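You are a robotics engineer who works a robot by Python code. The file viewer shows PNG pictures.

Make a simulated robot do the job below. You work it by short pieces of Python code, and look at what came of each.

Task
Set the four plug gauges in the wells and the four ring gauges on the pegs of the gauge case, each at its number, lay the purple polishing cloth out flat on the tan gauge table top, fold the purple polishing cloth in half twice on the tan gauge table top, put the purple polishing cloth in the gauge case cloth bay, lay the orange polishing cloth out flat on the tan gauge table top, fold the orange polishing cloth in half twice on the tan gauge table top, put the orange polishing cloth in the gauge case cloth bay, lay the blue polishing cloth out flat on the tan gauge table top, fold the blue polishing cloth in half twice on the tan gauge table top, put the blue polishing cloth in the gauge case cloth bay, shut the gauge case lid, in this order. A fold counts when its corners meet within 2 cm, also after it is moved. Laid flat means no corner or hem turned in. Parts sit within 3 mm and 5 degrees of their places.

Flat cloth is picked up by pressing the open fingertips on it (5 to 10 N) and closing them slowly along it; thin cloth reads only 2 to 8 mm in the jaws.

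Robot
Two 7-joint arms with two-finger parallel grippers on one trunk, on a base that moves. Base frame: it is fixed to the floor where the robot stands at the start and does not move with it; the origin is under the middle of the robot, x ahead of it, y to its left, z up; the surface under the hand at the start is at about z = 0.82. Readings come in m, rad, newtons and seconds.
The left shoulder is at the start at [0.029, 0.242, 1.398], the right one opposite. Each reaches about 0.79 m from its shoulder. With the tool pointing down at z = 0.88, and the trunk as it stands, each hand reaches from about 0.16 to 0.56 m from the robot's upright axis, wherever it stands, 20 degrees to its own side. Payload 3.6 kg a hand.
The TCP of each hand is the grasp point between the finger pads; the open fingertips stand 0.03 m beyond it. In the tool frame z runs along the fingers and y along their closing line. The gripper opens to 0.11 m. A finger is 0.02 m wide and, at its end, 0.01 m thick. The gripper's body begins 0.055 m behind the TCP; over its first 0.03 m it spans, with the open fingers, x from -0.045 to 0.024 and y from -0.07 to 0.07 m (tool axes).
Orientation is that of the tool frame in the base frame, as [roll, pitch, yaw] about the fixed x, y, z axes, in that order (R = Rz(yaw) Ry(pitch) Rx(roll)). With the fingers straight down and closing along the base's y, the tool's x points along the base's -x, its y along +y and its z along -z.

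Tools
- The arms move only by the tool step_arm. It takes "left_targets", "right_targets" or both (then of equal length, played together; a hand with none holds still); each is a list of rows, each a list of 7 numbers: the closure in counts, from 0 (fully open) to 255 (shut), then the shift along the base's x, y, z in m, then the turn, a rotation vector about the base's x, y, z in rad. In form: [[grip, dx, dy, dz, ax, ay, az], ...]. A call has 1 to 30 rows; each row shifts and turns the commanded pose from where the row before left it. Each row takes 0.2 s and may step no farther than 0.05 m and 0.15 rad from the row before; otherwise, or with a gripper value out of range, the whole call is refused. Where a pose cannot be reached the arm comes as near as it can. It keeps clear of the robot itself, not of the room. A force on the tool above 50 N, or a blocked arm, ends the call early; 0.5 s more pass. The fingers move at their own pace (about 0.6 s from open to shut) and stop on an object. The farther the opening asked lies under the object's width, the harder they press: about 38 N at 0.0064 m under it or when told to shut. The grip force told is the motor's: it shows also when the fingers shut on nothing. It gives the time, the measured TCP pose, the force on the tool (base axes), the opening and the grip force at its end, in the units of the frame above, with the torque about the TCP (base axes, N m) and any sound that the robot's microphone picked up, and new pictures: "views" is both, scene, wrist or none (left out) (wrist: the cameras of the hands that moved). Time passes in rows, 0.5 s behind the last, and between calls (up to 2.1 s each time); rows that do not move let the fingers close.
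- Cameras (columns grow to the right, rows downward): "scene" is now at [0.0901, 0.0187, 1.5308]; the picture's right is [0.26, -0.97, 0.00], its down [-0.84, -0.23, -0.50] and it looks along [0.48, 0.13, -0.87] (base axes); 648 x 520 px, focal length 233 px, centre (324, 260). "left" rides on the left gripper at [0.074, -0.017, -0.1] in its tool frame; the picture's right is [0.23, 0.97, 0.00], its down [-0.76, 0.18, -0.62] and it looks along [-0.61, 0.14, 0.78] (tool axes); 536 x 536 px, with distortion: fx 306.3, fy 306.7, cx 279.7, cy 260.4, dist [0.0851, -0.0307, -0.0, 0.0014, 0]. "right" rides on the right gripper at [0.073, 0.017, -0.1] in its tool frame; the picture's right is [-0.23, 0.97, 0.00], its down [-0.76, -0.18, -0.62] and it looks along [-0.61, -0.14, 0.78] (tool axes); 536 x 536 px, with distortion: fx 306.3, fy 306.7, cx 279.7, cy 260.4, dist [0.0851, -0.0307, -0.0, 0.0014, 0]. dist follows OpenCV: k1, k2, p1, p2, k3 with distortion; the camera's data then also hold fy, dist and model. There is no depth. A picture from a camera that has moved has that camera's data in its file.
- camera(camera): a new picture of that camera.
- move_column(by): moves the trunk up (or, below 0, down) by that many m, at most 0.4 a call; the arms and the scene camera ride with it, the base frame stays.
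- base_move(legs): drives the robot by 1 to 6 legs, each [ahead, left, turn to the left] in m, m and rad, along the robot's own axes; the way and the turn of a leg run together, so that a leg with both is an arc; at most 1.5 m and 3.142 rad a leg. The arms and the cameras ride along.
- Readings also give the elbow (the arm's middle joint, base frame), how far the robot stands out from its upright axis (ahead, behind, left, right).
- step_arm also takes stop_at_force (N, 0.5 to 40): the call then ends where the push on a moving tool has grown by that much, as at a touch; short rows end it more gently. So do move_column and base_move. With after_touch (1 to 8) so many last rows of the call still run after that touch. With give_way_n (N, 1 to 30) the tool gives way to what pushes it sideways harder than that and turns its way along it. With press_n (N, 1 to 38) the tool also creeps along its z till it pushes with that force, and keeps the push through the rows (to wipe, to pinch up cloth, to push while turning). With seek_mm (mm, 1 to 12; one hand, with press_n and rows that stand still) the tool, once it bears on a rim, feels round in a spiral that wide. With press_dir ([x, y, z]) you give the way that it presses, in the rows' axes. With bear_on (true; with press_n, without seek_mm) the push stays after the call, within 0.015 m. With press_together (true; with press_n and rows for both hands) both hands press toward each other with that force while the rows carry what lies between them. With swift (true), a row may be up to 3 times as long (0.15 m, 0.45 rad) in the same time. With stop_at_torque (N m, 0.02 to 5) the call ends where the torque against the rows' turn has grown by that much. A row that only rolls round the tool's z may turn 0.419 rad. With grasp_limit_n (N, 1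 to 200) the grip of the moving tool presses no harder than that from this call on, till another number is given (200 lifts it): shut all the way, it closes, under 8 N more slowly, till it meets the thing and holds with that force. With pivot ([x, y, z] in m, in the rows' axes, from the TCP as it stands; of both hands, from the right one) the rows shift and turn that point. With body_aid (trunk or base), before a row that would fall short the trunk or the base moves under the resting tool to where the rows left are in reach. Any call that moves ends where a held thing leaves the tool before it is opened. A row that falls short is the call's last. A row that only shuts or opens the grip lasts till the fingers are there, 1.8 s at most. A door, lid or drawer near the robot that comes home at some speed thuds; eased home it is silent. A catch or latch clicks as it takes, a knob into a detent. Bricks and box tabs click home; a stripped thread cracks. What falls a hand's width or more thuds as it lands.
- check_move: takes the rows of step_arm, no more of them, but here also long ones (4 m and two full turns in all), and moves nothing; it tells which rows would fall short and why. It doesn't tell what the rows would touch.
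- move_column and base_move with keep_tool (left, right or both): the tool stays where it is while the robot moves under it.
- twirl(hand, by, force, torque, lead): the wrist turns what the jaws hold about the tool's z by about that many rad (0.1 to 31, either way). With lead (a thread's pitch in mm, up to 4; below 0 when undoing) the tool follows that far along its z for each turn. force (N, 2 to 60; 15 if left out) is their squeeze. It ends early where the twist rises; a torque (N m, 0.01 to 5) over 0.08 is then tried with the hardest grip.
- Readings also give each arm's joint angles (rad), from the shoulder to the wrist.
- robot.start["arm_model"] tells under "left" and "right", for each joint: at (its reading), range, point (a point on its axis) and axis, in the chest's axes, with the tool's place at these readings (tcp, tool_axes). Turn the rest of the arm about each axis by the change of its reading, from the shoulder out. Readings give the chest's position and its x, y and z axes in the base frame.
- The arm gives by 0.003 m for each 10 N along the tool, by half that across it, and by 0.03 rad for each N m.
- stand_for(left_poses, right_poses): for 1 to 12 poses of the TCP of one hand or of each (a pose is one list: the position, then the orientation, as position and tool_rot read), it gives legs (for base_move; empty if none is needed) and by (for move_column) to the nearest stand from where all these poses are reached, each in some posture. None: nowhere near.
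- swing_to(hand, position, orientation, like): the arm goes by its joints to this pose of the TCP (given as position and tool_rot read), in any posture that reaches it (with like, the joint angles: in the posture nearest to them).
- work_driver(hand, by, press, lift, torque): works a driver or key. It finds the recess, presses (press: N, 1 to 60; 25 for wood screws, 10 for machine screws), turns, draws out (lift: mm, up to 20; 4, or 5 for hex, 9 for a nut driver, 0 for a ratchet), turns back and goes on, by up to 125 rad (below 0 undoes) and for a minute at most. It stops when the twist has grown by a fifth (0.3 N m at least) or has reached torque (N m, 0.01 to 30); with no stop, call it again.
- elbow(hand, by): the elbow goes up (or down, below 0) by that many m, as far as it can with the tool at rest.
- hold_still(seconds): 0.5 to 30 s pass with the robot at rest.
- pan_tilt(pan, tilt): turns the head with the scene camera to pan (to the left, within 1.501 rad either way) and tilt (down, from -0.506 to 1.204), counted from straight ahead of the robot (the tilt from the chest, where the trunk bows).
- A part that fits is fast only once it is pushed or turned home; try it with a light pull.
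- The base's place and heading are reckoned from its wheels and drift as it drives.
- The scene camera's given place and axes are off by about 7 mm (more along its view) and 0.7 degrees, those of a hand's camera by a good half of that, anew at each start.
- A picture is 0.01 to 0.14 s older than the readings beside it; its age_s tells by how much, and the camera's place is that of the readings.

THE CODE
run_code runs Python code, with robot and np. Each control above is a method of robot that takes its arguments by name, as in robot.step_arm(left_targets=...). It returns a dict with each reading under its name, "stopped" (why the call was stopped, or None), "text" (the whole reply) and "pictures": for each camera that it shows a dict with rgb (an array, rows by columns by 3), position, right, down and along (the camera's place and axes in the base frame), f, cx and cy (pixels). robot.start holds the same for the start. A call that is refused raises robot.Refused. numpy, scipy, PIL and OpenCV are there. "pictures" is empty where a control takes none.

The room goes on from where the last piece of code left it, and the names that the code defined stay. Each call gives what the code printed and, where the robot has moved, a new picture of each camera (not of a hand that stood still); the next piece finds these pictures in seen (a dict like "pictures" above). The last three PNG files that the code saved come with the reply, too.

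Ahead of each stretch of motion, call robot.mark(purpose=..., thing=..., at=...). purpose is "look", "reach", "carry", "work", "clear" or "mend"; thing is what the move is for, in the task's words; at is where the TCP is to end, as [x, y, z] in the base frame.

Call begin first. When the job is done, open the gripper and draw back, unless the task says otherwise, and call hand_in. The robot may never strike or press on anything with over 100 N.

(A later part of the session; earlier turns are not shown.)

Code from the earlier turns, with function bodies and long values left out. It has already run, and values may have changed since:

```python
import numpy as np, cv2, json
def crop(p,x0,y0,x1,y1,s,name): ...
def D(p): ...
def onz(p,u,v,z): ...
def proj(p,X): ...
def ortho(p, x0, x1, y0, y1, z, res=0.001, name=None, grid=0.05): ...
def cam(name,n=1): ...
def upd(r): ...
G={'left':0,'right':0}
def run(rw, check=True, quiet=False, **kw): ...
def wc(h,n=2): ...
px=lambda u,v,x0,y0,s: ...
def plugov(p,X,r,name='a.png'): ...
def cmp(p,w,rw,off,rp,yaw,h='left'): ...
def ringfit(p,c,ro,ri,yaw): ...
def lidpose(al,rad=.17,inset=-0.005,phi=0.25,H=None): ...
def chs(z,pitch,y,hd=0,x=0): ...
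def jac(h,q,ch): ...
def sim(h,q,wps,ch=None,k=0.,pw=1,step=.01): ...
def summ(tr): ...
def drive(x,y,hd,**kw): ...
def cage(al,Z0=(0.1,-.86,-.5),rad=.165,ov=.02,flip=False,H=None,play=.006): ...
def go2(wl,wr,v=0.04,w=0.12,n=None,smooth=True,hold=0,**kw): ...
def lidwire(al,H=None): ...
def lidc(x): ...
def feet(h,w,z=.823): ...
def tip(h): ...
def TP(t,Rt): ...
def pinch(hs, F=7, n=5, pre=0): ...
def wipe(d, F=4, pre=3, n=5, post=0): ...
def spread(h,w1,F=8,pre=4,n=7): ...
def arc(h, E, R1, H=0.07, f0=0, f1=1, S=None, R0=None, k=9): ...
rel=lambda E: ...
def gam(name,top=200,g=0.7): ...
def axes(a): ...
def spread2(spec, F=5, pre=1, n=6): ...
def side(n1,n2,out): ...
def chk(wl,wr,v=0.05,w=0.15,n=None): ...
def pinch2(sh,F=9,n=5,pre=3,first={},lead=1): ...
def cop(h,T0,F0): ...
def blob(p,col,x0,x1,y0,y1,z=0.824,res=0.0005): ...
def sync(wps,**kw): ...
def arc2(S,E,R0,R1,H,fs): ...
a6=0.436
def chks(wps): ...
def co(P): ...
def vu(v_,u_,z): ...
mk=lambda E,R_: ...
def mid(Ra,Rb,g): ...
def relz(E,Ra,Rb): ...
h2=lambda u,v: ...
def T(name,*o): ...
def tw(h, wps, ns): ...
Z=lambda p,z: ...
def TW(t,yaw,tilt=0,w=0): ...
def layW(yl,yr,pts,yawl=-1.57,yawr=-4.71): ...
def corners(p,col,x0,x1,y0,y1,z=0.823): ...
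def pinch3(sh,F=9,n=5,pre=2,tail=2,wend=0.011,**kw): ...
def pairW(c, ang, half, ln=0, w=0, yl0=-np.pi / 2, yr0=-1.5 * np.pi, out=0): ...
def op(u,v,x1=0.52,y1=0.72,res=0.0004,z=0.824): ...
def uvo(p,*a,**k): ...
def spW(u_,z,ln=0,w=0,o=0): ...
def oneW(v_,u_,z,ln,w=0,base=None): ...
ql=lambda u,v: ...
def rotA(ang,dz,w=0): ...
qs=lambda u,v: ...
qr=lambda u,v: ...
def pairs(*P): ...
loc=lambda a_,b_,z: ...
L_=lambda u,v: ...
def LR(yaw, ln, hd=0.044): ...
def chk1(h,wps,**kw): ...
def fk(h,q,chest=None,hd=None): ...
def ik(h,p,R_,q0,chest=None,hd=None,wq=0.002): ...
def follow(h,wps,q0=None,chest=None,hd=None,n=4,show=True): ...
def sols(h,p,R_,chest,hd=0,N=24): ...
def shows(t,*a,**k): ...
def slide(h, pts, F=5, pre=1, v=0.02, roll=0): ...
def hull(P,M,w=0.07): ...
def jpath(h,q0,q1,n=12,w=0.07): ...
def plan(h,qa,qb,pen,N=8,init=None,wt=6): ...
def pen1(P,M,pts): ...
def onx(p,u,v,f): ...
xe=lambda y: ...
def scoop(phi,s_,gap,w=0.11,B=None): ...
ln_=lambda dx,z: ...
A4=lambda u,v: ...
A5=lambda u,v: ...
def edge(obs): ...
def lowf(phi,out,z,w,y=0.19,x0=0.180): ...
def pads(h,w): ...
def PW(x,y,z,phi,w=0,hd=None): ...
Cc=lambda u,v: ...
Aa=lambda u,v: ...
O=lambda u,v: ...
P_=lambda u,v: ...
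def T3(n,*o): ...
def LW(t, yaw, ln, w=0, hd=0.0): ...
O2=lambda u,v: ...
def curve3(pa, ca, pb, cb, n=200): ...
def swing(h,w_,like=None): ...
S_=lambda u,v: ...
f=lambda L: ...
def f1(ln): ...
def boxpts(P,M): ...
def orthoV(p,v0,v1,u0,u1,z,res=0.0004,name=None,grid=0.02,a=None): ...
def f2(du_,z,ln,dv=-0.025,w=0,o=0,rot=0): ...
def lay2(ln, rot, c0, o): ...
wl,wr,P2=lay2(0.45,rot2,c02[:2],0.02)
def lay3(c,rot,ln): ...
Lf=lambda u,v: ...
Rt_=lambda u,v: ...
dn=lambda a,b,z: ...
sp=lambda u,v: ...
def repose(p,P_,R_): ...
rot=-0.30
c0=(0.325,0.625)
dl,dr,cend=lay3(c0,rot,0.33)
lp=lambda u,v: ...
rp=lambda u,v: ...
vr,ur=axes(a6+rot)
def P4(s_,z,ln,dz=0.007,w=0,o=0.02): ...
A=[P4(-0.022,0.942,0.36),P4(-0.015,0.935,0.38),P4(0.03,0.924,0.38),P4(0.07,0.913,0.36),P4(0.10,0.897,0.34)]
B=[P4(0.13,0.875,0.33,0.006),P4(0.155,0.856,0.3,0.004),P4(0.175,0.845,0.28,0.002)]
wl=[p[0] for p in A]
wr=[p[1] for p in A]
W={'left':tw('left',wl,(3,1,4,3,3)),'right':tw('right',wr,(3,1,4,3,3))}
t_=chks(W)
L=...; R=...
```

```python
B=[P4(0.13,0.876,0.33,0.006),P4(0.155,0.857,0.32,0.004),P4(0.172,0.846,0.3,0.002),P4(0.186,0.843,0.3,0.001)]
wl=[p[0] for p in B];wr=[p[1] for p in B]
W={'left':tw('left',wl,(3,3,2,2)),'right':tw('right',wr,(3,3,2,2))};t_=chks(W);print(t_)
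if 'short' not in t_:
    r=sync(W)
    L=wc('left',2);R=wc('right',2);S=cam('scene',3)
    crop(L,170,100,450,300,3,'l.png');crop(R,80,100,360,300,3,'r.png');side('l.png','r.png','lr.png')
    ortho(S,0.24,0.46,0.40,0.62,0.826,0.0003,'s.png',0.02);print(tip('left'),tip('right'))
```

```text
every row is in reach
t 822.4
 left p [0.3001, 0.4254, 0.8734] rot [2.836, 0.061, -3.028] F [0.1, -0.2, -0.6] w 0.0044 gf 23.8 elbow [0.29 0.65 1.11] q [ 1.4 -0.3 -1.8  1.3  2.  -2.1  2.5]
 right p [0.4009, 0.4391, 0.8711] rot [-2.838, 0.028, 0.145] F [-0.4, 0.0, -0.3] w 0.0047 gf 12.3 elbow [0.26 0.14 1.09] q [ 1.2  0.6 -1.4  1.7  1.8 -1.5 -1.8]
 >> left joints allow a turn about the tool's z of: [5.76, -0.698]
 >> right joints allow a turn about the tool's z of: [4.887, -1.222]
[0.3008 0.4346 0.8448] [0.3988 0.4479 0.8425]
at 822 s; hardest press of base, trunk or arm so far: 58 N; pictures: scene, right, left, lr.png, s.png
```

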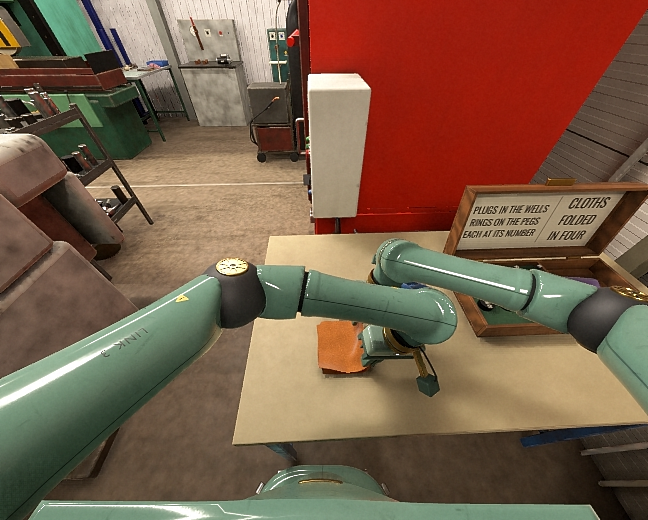

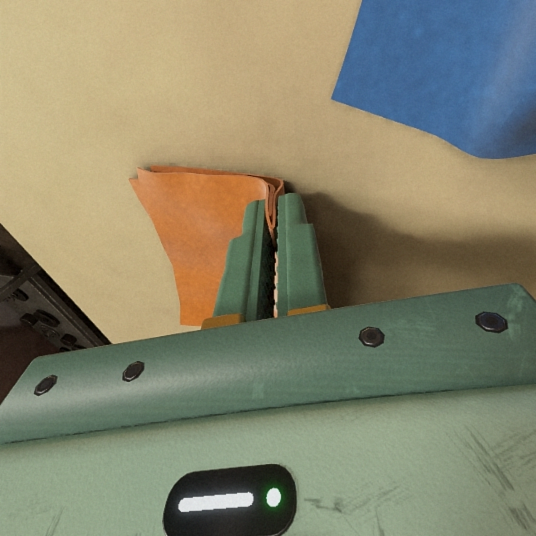

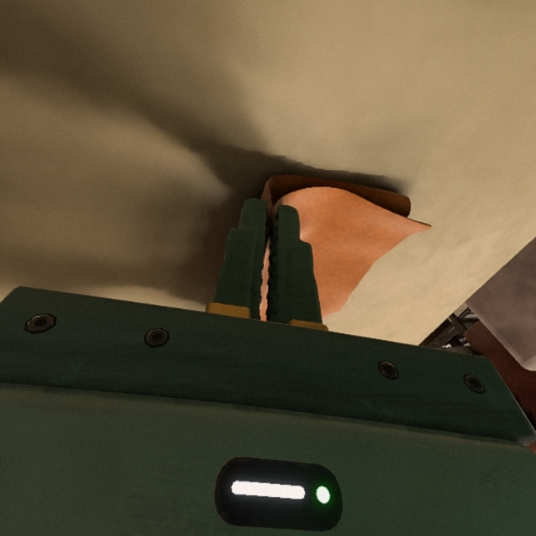

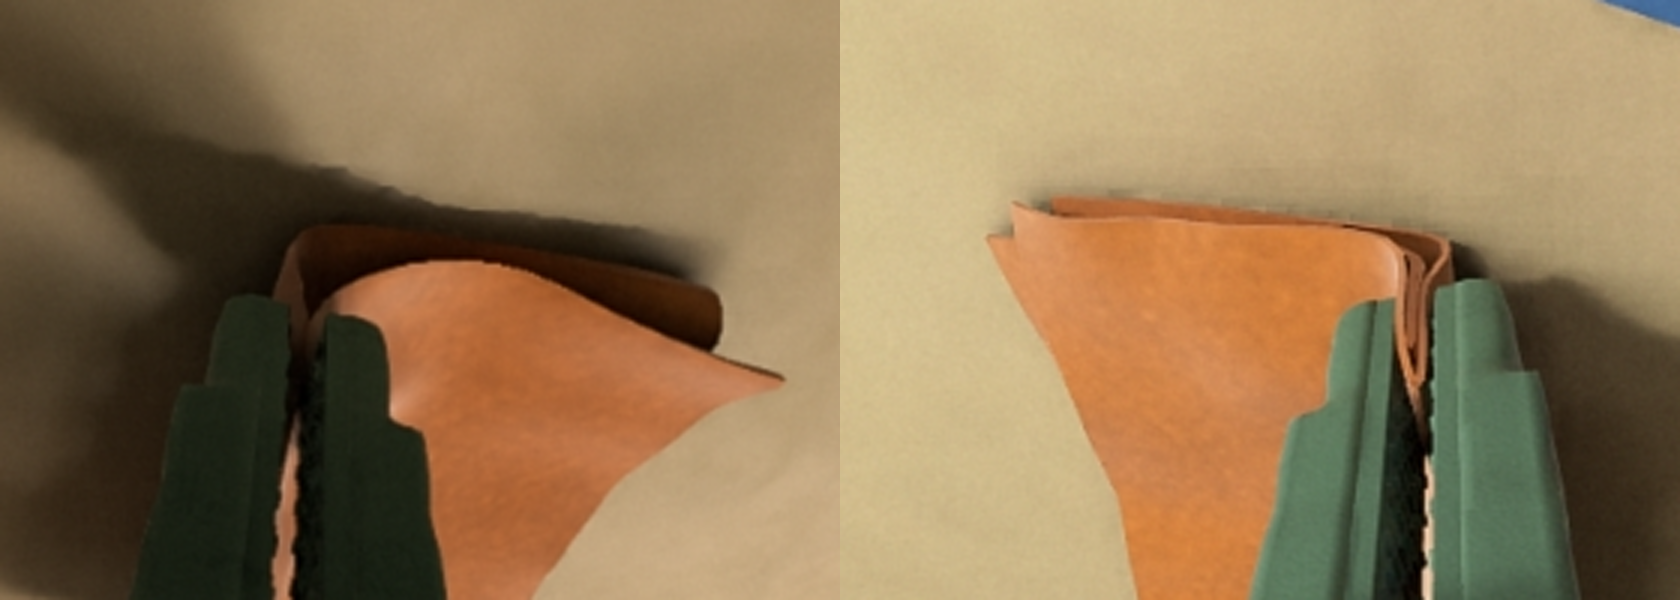

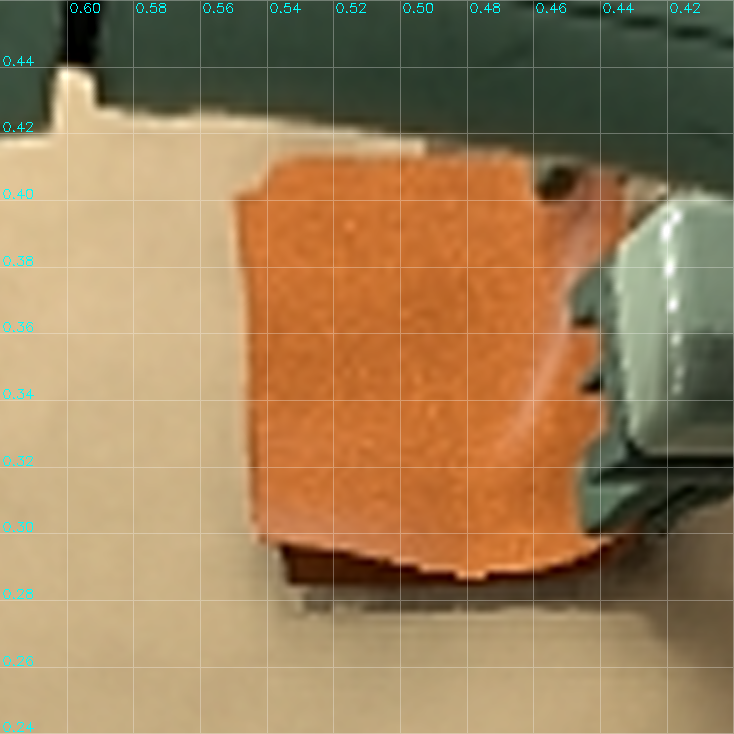

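```python
lp=lambda u,v:(L,*px(u,v,170,100,3));rp=lambda u,v:(R,*px(u-840,v,80,100,3))
U2=onz(*rp(1013,203),0.830);U1=onz(*rp(987,237),0.826);L1=onz(*rp(1052,198),0.823)
print(U2,U1,L1,pairs(U2,U1,L1))
so=lambda c,r_:(S,*proj(S,[0.46-r_*0.0003,0.62-c*0.0003,0.826])[0])
Fu=T3('upper fold end',lp(786,380),so(258,540));Fl=T3('lower fold end',lp(716,290),so(288,585));print(np.linalg.norm(Fu-Fl),np.linalg.norm((Fu-Fl)[:2]))
crop(R,120,155,170,195,18,'r.png');crop(L,380,175,440,240,12,'l.png')
```

```text
[0.4125 0.5321 0.83  ] [0.4028 0.5459 0.826 ] [0.4103 0.5295 0.823 ] [0.0174, 0.0078, 0.0182]
upper fold end [0.2912 0.5423 0.8441] [0.0004, 0.0004]
lower fold end [0.2851 0.5337 0.8225] [0.0006, 0.0006]
0.023967733657014448 0.010555312882353606
at 822 s; hardest press of base, trunk or arm so far: 58 N; pictures: r.png, l.png
```

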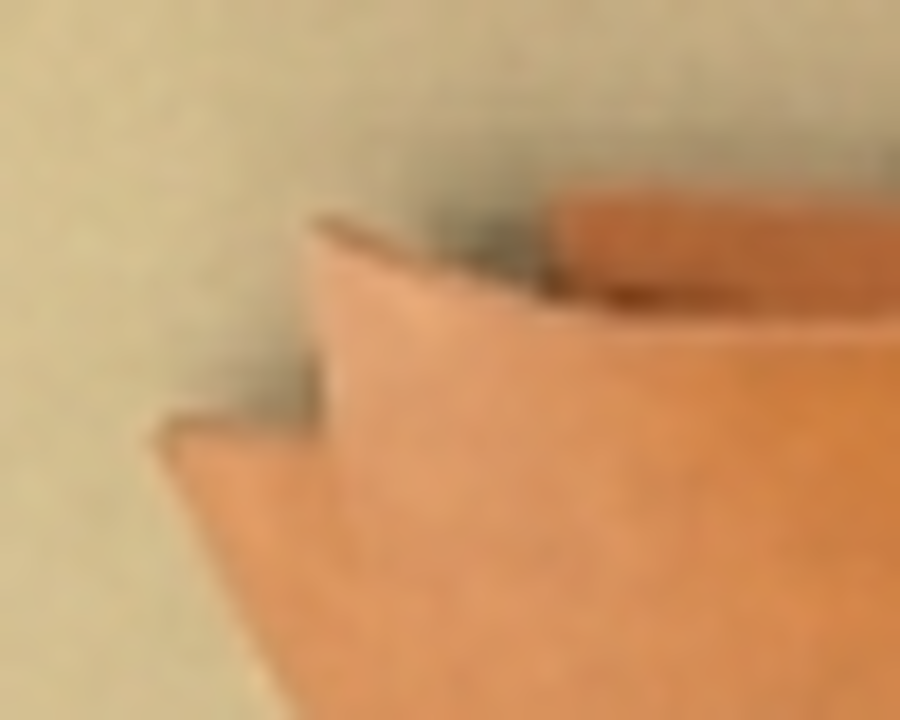

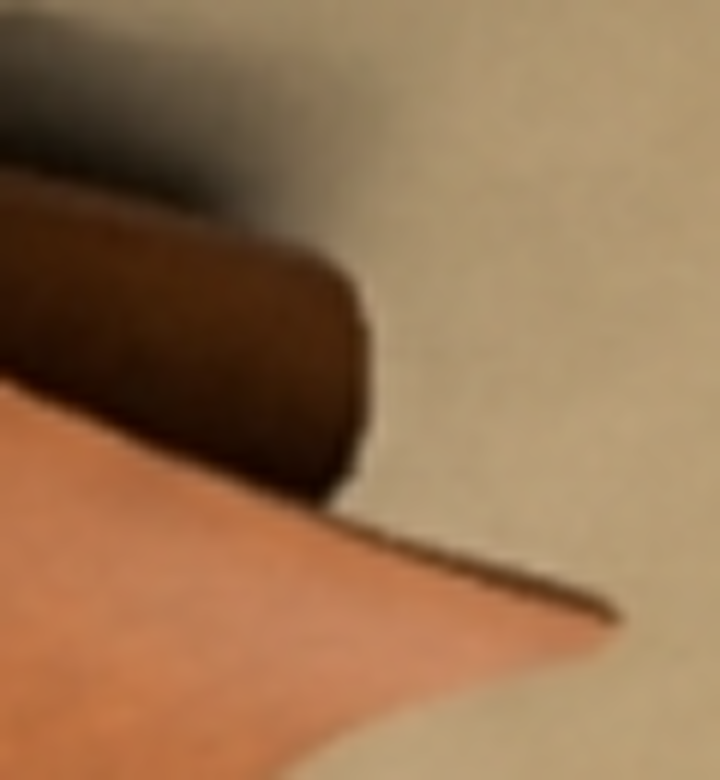

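```python
B=[P4(0.193,0.838,0.34,0.0),P4(0.200,0.834,0.37,0.0),P4(0.205,0.833,0.38,0.0)]
wl=[p[0] for p in B];wr=[p[1] for p in B]
W={'left':tw('left',wl,(2,2,1)),'right':tw('right',wr,(2,2,1))};t_=chks(W);print(t_);follow('left',wl)
if 'short' not in t_:
    r=sync(W,stop_at_force=6)
    L=wc('left',2);R=wc('right',2);S=cam('scene',3)
    crop(L,170,100,450,300,3,'l.png');crop(R,80,100,360,300,3,'r.png');side('l.png','r.png','lr.png')
    ortho(S,0.24,0.46,0.38,0.60,0.826,0.0003,'s.png',0.02);print(tip('left'),tip('right'))
```

```text
every row is in reach
    [ 1.26 -0.35 -1.69  1.19  1.97 -2.26  2.52] 0.0004 elbow [0.27 0.64 1.09]
    [ 1.16 -0.37 -1.58  1.13  1.91 -2.41  2.56] 0.0068 elbow [0.26 0.63 1.07]
    [ 1.15 -0.37 -1.58  1.13  1.9  -2.41  2.55] 0.0142 elbow [0.26 0.63 1.07]
t 824.1
 left p [0.3031, 0.4071, 0.8609] rot [2.773, 0.066, -3.032] F [-0.2, -0.7, 0.1] w 0.0044 gf 25.1 elbow [0.25 0.62 1.07] q [ 1.2 -0.4 -1.6  1.1  1.9 -2.4  2.5]
 right p [0.4041, 0.4165, 0.8622] rot [-2.756, 0.031, 0.144] F [-0.7, 0.5, 2.7] w 0.0057 gf 12.5 elbow [0.25 0.12 1.08] q [ 1.2  0.7 -1.4  1.7  1.8 -1.4 -1.9]
 >> left joints allow a turn about the tool's z of: [5.585, -0.349]
 >> right joints allow a turn about the tool's z of: [5.585, -1.047]
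[0.3038 0.418  0.833 ] [0.4016 0.4275 0.8344]
at 824 s; hardest press of base, trunk or arm so far: 58 N; pictures: scene, right, left, lr.png, s.png
```

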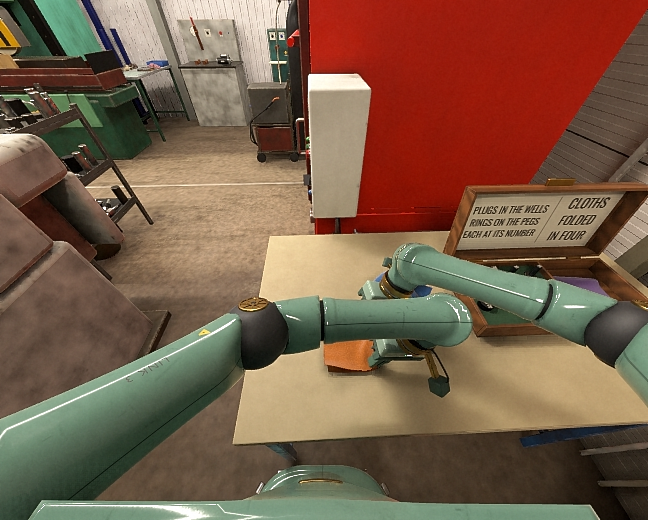

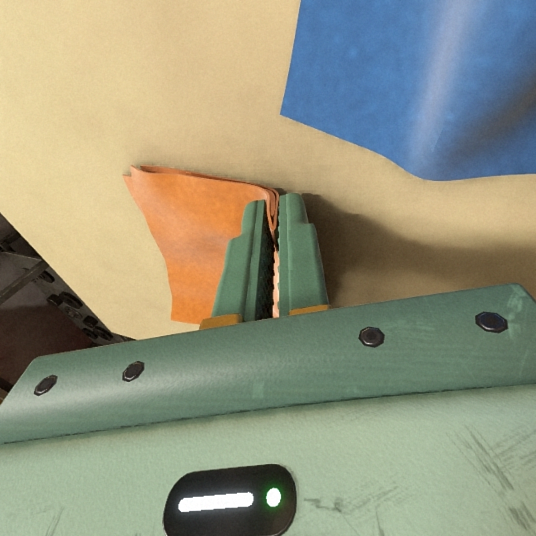

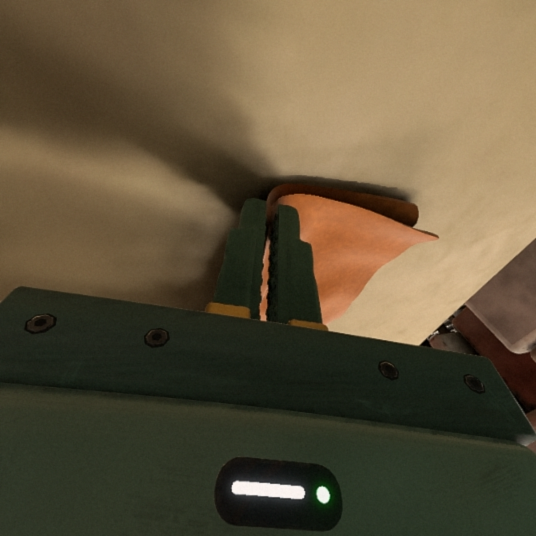

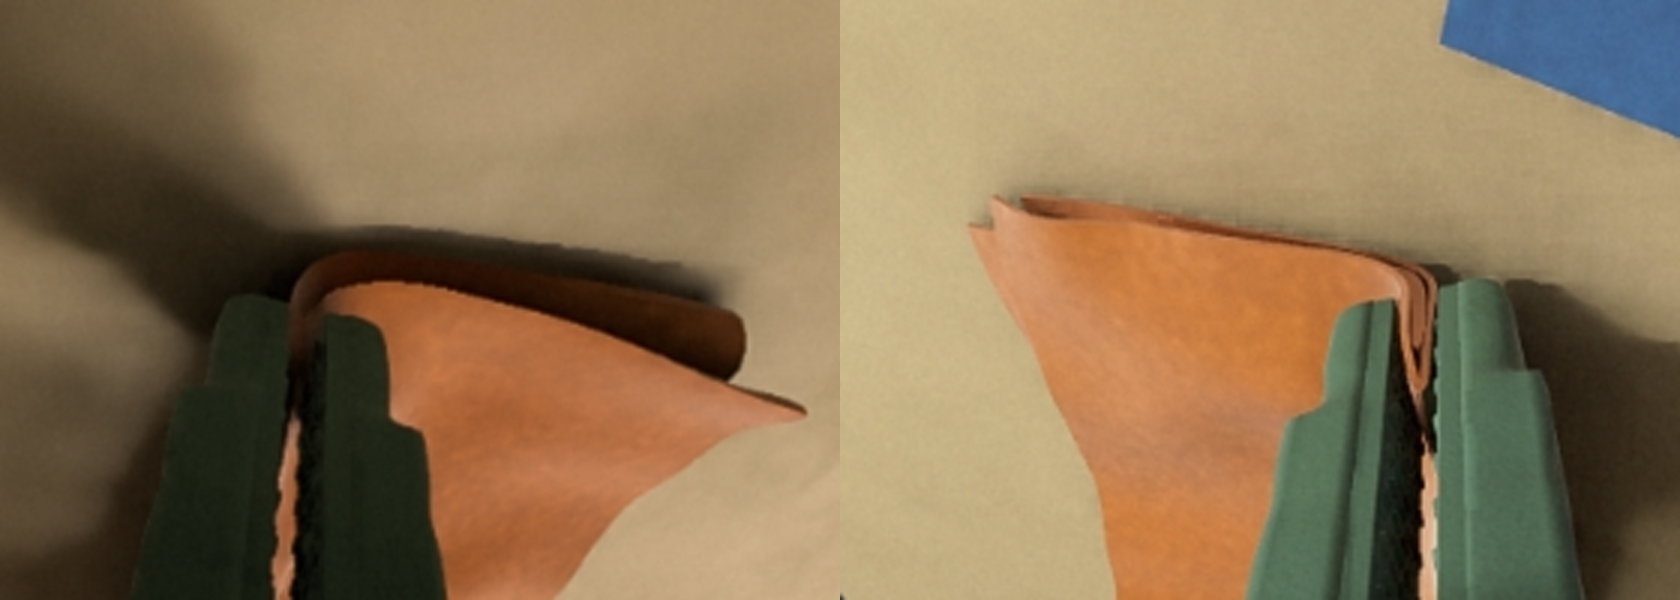

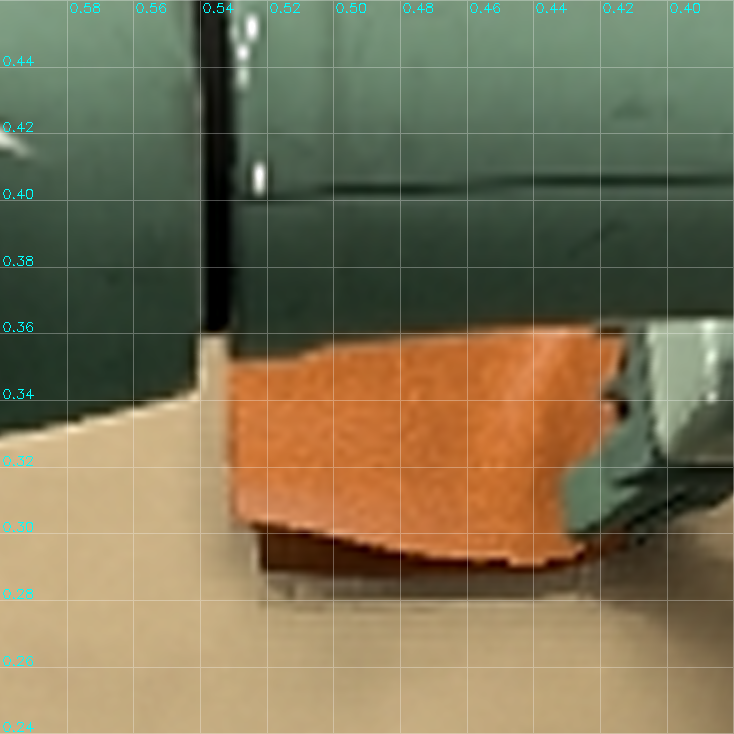

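```python
def P5(s_,z,ln,out,w):
    a,b=P4(s_,z,ln,0,w);return (a[0]-vr*out,a[1],a[2]),(b[0]+vr*out,b[1],b[2])
B=[P5(0.206,0.839,0.35,0,0.02),P5(0.207,0.844,0.32,0.009,0.04),P5(0.205,0.849,0.27,0.026,0.046),P5(0.19,0.885,0.15,0.03,0.046)]
wl=[p[0] for p in B]+[TW((0.30,0.56,0.93),-0.5,0.1,0.046)]
wr=[p[1] for p in B]+[TW((0.40,0.44,0.925),2.75,0.0,0.046)]
ns=(1,1,2,2,6)
W={'left':tw('left',wl,ns),'right':tw('right',wr,ns)};t_=chks(W);print(t_)
if 'short' not in t_:
    robot.mark(purpose='clear',thing='orange polishing cloth',at=wl[-1][0].round(3).tolist())
    r=sync(W)
    L=wc('left',2);R=wc('right',2);S=cam('scene',3)
    crop(L,0,0,536,400,1.6,'l.png');crop(R,0,0,536,400,1.6,'r.png');side('l.png','r.png','lr.png')
    ortho(S,0.24,0.46,0.36,0.58,0.826,0.0003,'s.png',0.02);print(tip('left'),tip('right'))
```

```text
every row is in reach
t 827.0
 left p [0.2971, 0.5618, 0.96] rot [3.136, 0.104, 2.643] F [-0.1, -0.6, -0.7] w 0.0460 gf 0.0 elbow [0.29 0.85 1.07] q [ 1.2  0.3 -1.3  2.2  2.  -2.4  2. ]
 right p [0.3994, 0.4406, 0.9544] rot [3.136, 0.002, -0.393] F [0.1, 0.3, 0.4] w 0.0460 gf 0.0 elbow [0.31 0.17 1.18] q [ 1.6  0.5 -1.7  1.8  2.  -1.8 -0.9]
 >> left joints allow a turn about the tool's z of: [5.236, -1.047]
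 >> right joints allow a turn about the tool's z of: [4.363, -2.269]
[0.2999 0.5605 0.9302] [0.3993 0.4405 0.9244]
at 827 s; hardest press of base, trunk or arm so far: 58 N; pictures: scene, right, left, lr.png, s.png
```

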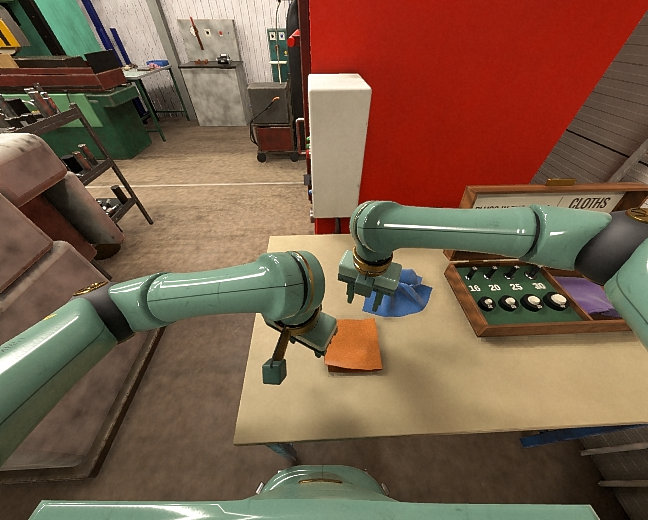

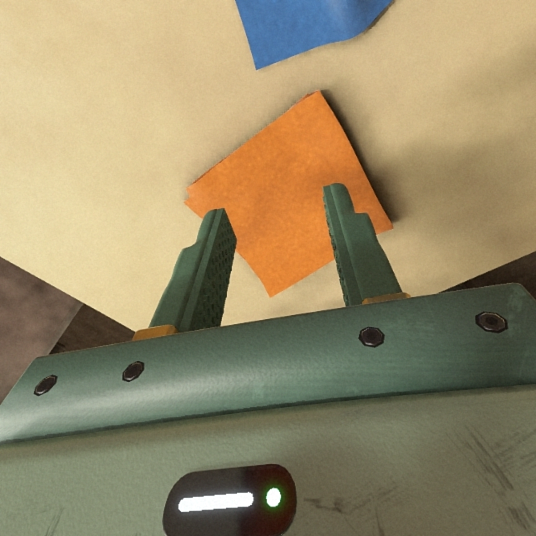

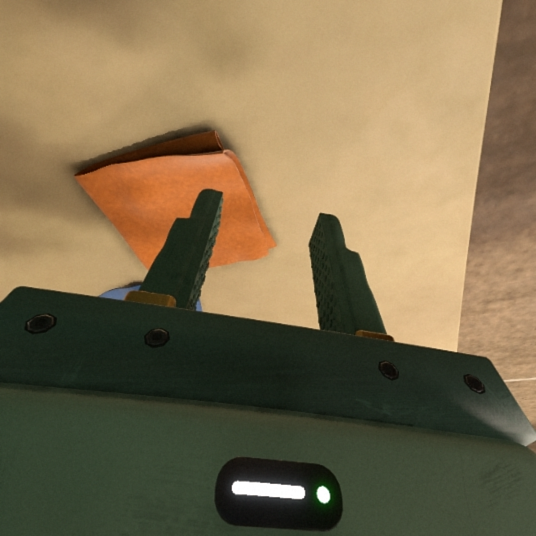

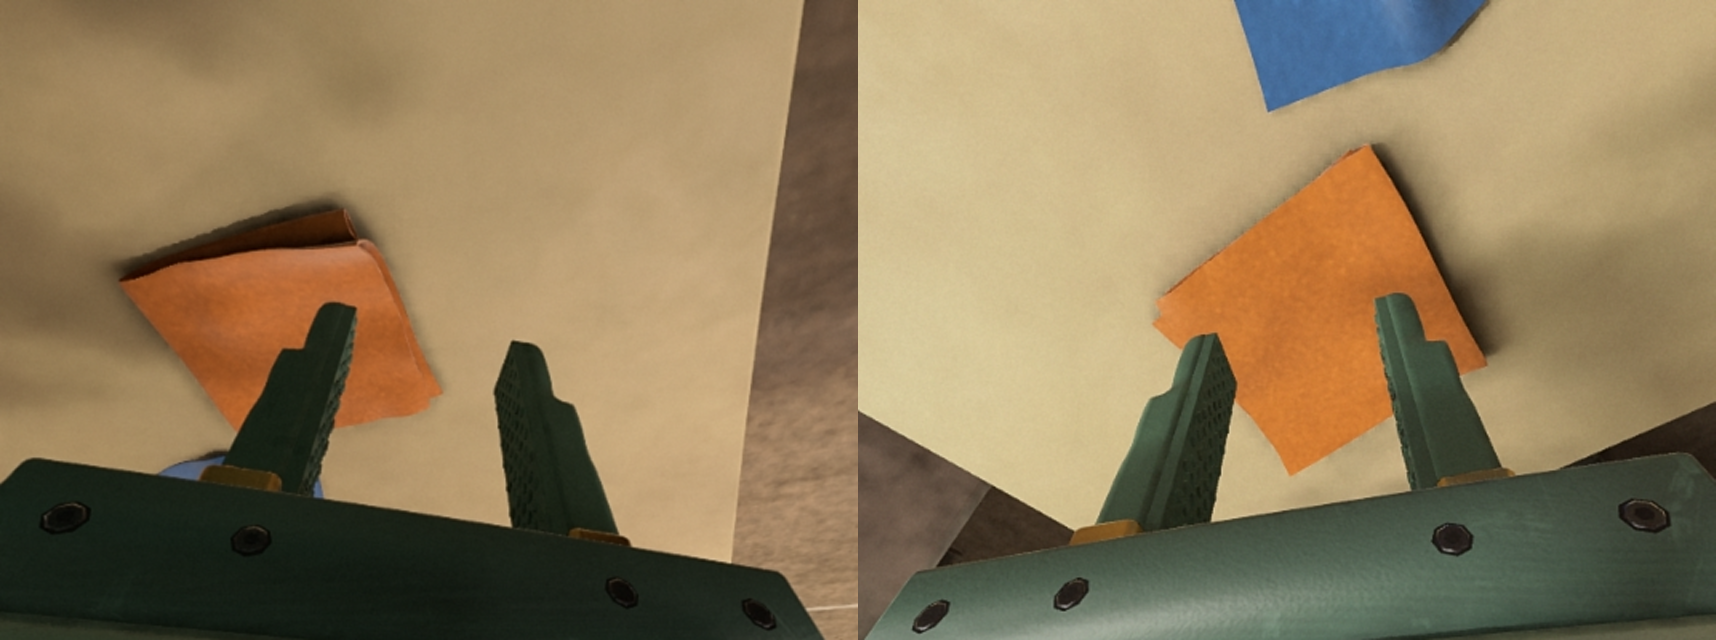

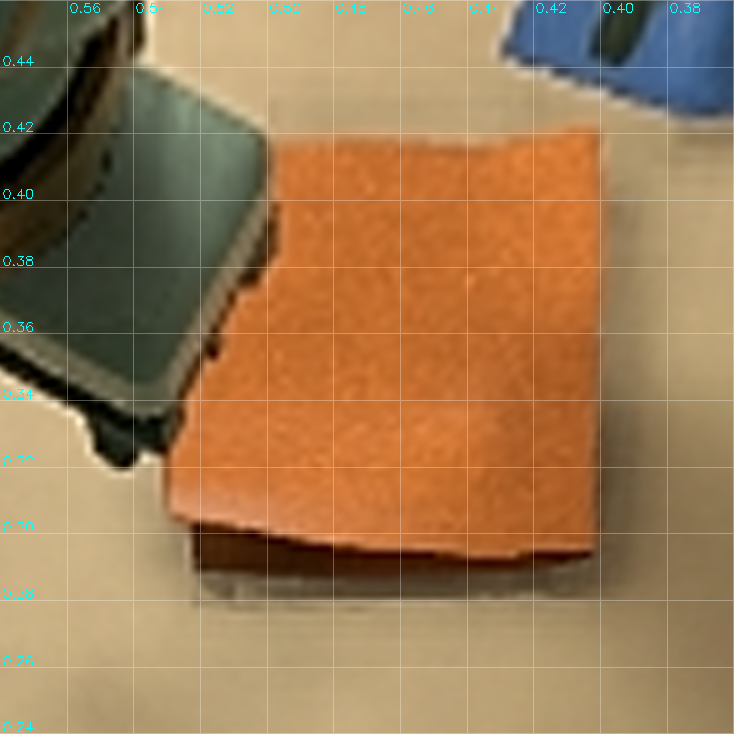

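```python
crop(L,195,115,255,175,12,'a.png');gam('a.png',180,0.7);crop(R,170,160,230,220,12,'b.png');side('a.png','b.png','ab.png')
crop(L,245,225,295,275,14,'c.png');crop(R,250,265,300,315,14,'d.png');side('c.png','d.png','cd.png')
```

```text
at 827 s; hardest press of base, trunk or arm so far: 58 N; pictures: ab.png, cd.png
```

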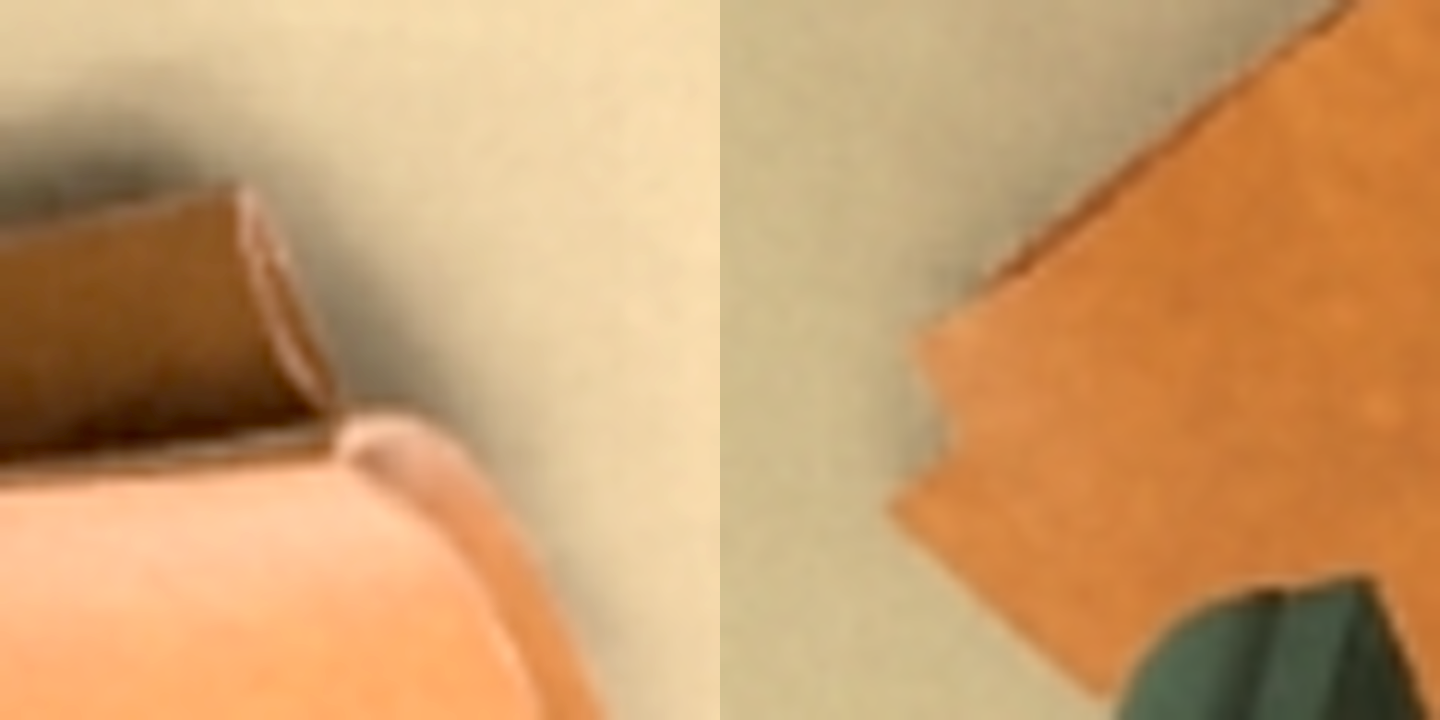

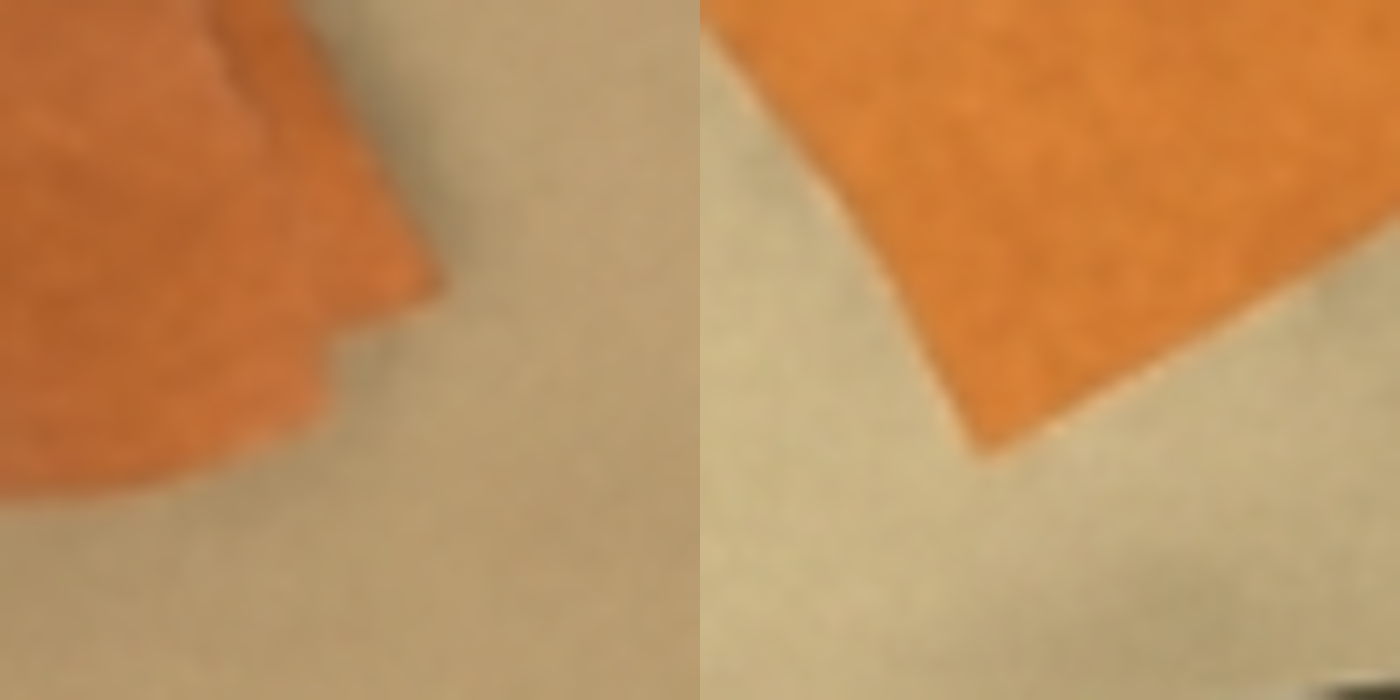

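```python
U1=T3('U1',(L,*px(452,285,245,225,14)),(R,*px(886-720,510,170,160,12)))
U2=T3('U2',(L,*px(330,412,245,225,14)),(R,*px(912-720,343,170,160,12)))
Fu=T3('Fu',(L,*px(340,455,195,115,12)),(R,*px(985-700,465,250,265,14)))
Fl=onz(L,*px(243,187,195,115,12),0.8235);print('Fl',Fl,np.linalg.norm(Fu-Fl),np.linalg.norm((Fu-Fl)[:2]),np.linalg.norm(U1-U2))
lp=lambda u,v:(L,*px(u,v,0,0,1.6));rp=lambda u,v:(R,*px(u-858,v,0,0,1.6))
T3('centre',lp(119,280),rp(1487,362));print(onz(*rp(1370,143),0.832))
```

```text
U1 [0.4073 0.5323 0.8233] [0.0002, 0.0002]
U2 [0.4153 0.5208 0.8252] [0.0001, 0.0001]
Fu [0.2951 0.5261 0.8481] [0.0002, 0.0002]
Fl [0.2878 0.5188 0.8235] 0.026678052666934914 0.010327518513476016 0.014142059443516717
centre [0.2902 0.4009 0.8318] [0.0, 0.0]
[0.4136 0.3988 0.832 ]
at 827 s; hardest press of base, trunk or arm so far: 58 N; pictures: none, as the robot has not moved
```

```python
robot.mark(purpose='work',thing='orange polishing cloth',at=[0.298,0.495,0.858])
wl=[TW((0.304,0.50,0.875),-0.05,0.0,0.03),TW((0.303,0.495,0.852),0.0,0.0,0.03),TW((0.2985,0.495,0.832),0.0,0.0,0.03)]
wr=[TW((0.43,0.44,0.925),2.4,0.0,0.05)]
W={'left':tw('left',wl,(4,2,3)),'right':tw('right',wr,(9,))};t_=chks(W);print(t_)
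r=sync(W,quiet=True)
r=run({'left':[[G['left'],0,0,0,0,0,0]]*9},press_n=8)
L=wc('left',2);R=wc('right',2);print(tip('left'))
crop(L,100,100,436,330,2.5,'l.png');crop(R,100,100,436,330,2.5,'r.png');side('l.png','r.png','lr.png')
```

```text
every row is in reach
t 831.5
 left p [0.2987, 0.4956, 0.8554] rot [3.142, 0.0, 3.14] F [0.4, 0.5, 6.5] w 0.0302 gf 0.3 elbow [0.26 0.78 1.01] q [ 1.   0.1 -1.4  1.8  1.6 -2.2  2.3]
 right p [0.4303, 0.4398, 0.9544] rot [3.138, -0.004, -0.735] F [-0.5, -0.2, -0.3] w 0.0491 gf 0.0 elbow [0.31 0.18 1.19] q [ 1.6  0.4 -1.7  1.7  2.  -1.7 -0.6]
 >> left joints allow a turn about the tool's z of: [5.236, -0.698]
[0.2987 0.4956 0.8254]
at 832 s; hardest press of base, trunk or arm so far: 58 N; pictures: scene, right, left, lr.png
```

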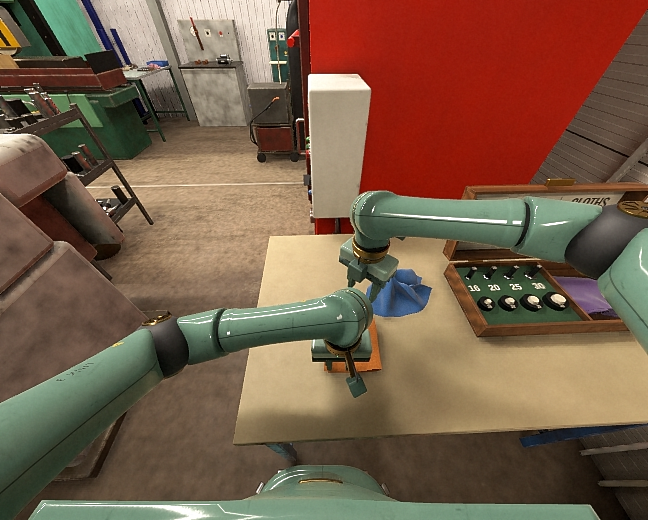

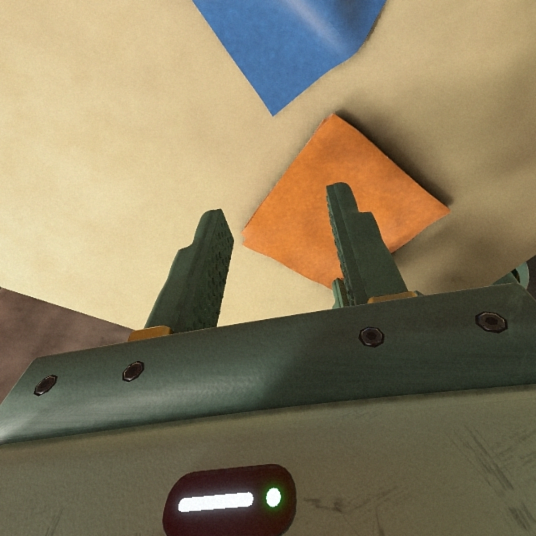

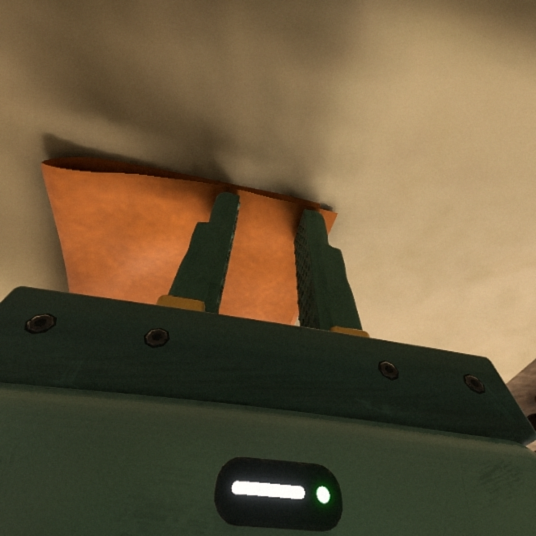

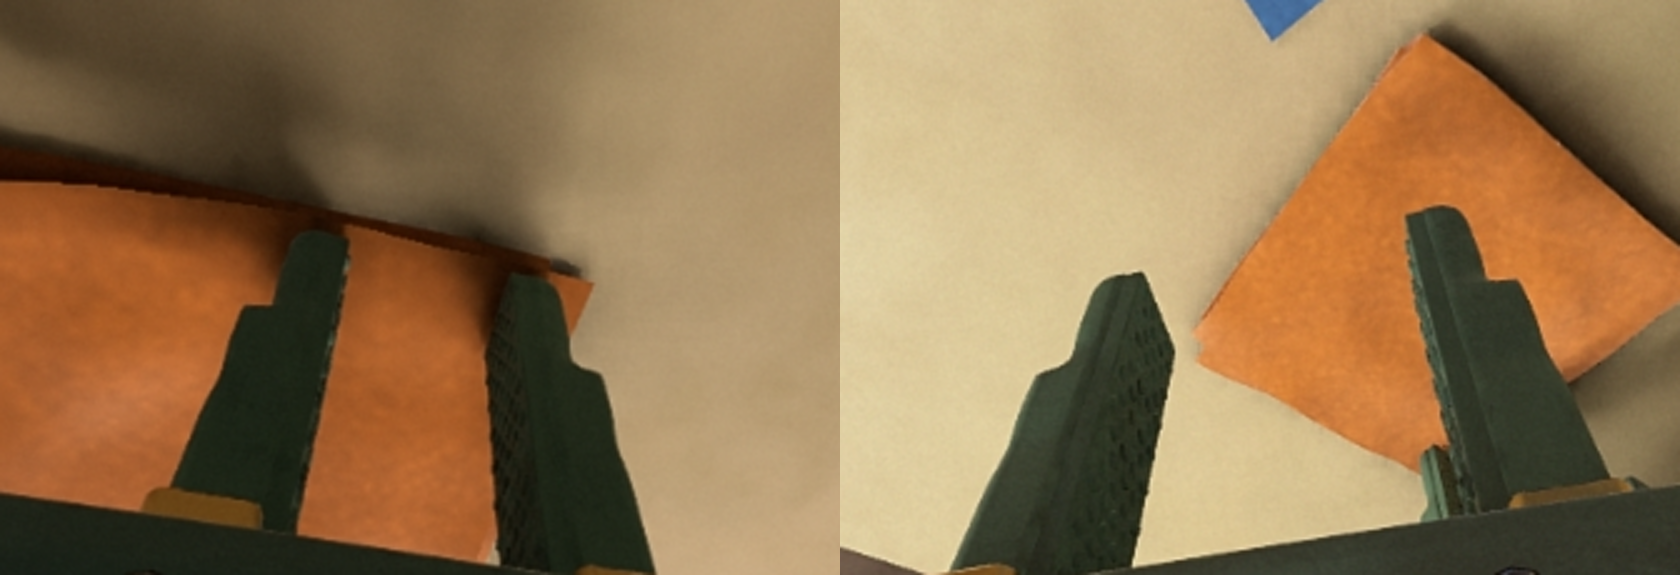

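```python
upd(robot.hold_still(seconds=3))
robot.mark(purpose='clear',thing='orange polishing cloth',at=[0.30,0.58,0.93])
wl=[TW((0.2987,0.4956,0.85),0,0,0.03),TW((0.30,0.585,0.90),-0.6,0.1,0.046)]
r=sync({'left':tw('left',wl,(2,5))+[wl[-1]]},quiet=True)
L=wc('left',2);R=wc('right',2);S=cam('scene',3)
crop(L,0,0,536,400,1.6,'l.png');crop(R,0,0,536,400,1.6,'r.png');side('l.png','r.png','lr.png')
uv=proj(L,[0.29,0.52,0.83])[0].astype(int);print(uv);crop(L,uv[0]-35,uv[1]-25,uv[0]+35,uv[1]+45,12,'a.png');gam('a.png',180,0.7)
ortho(S,0.24,0.46,0.36,0.58,0.826,0.0003,'s.png',0.02)
```

```text
[177 176]
at 837 s; hardest press of base, trunk or arm so far: 58 N; pictures: scene, left, lr.png, a.png, s.png
```

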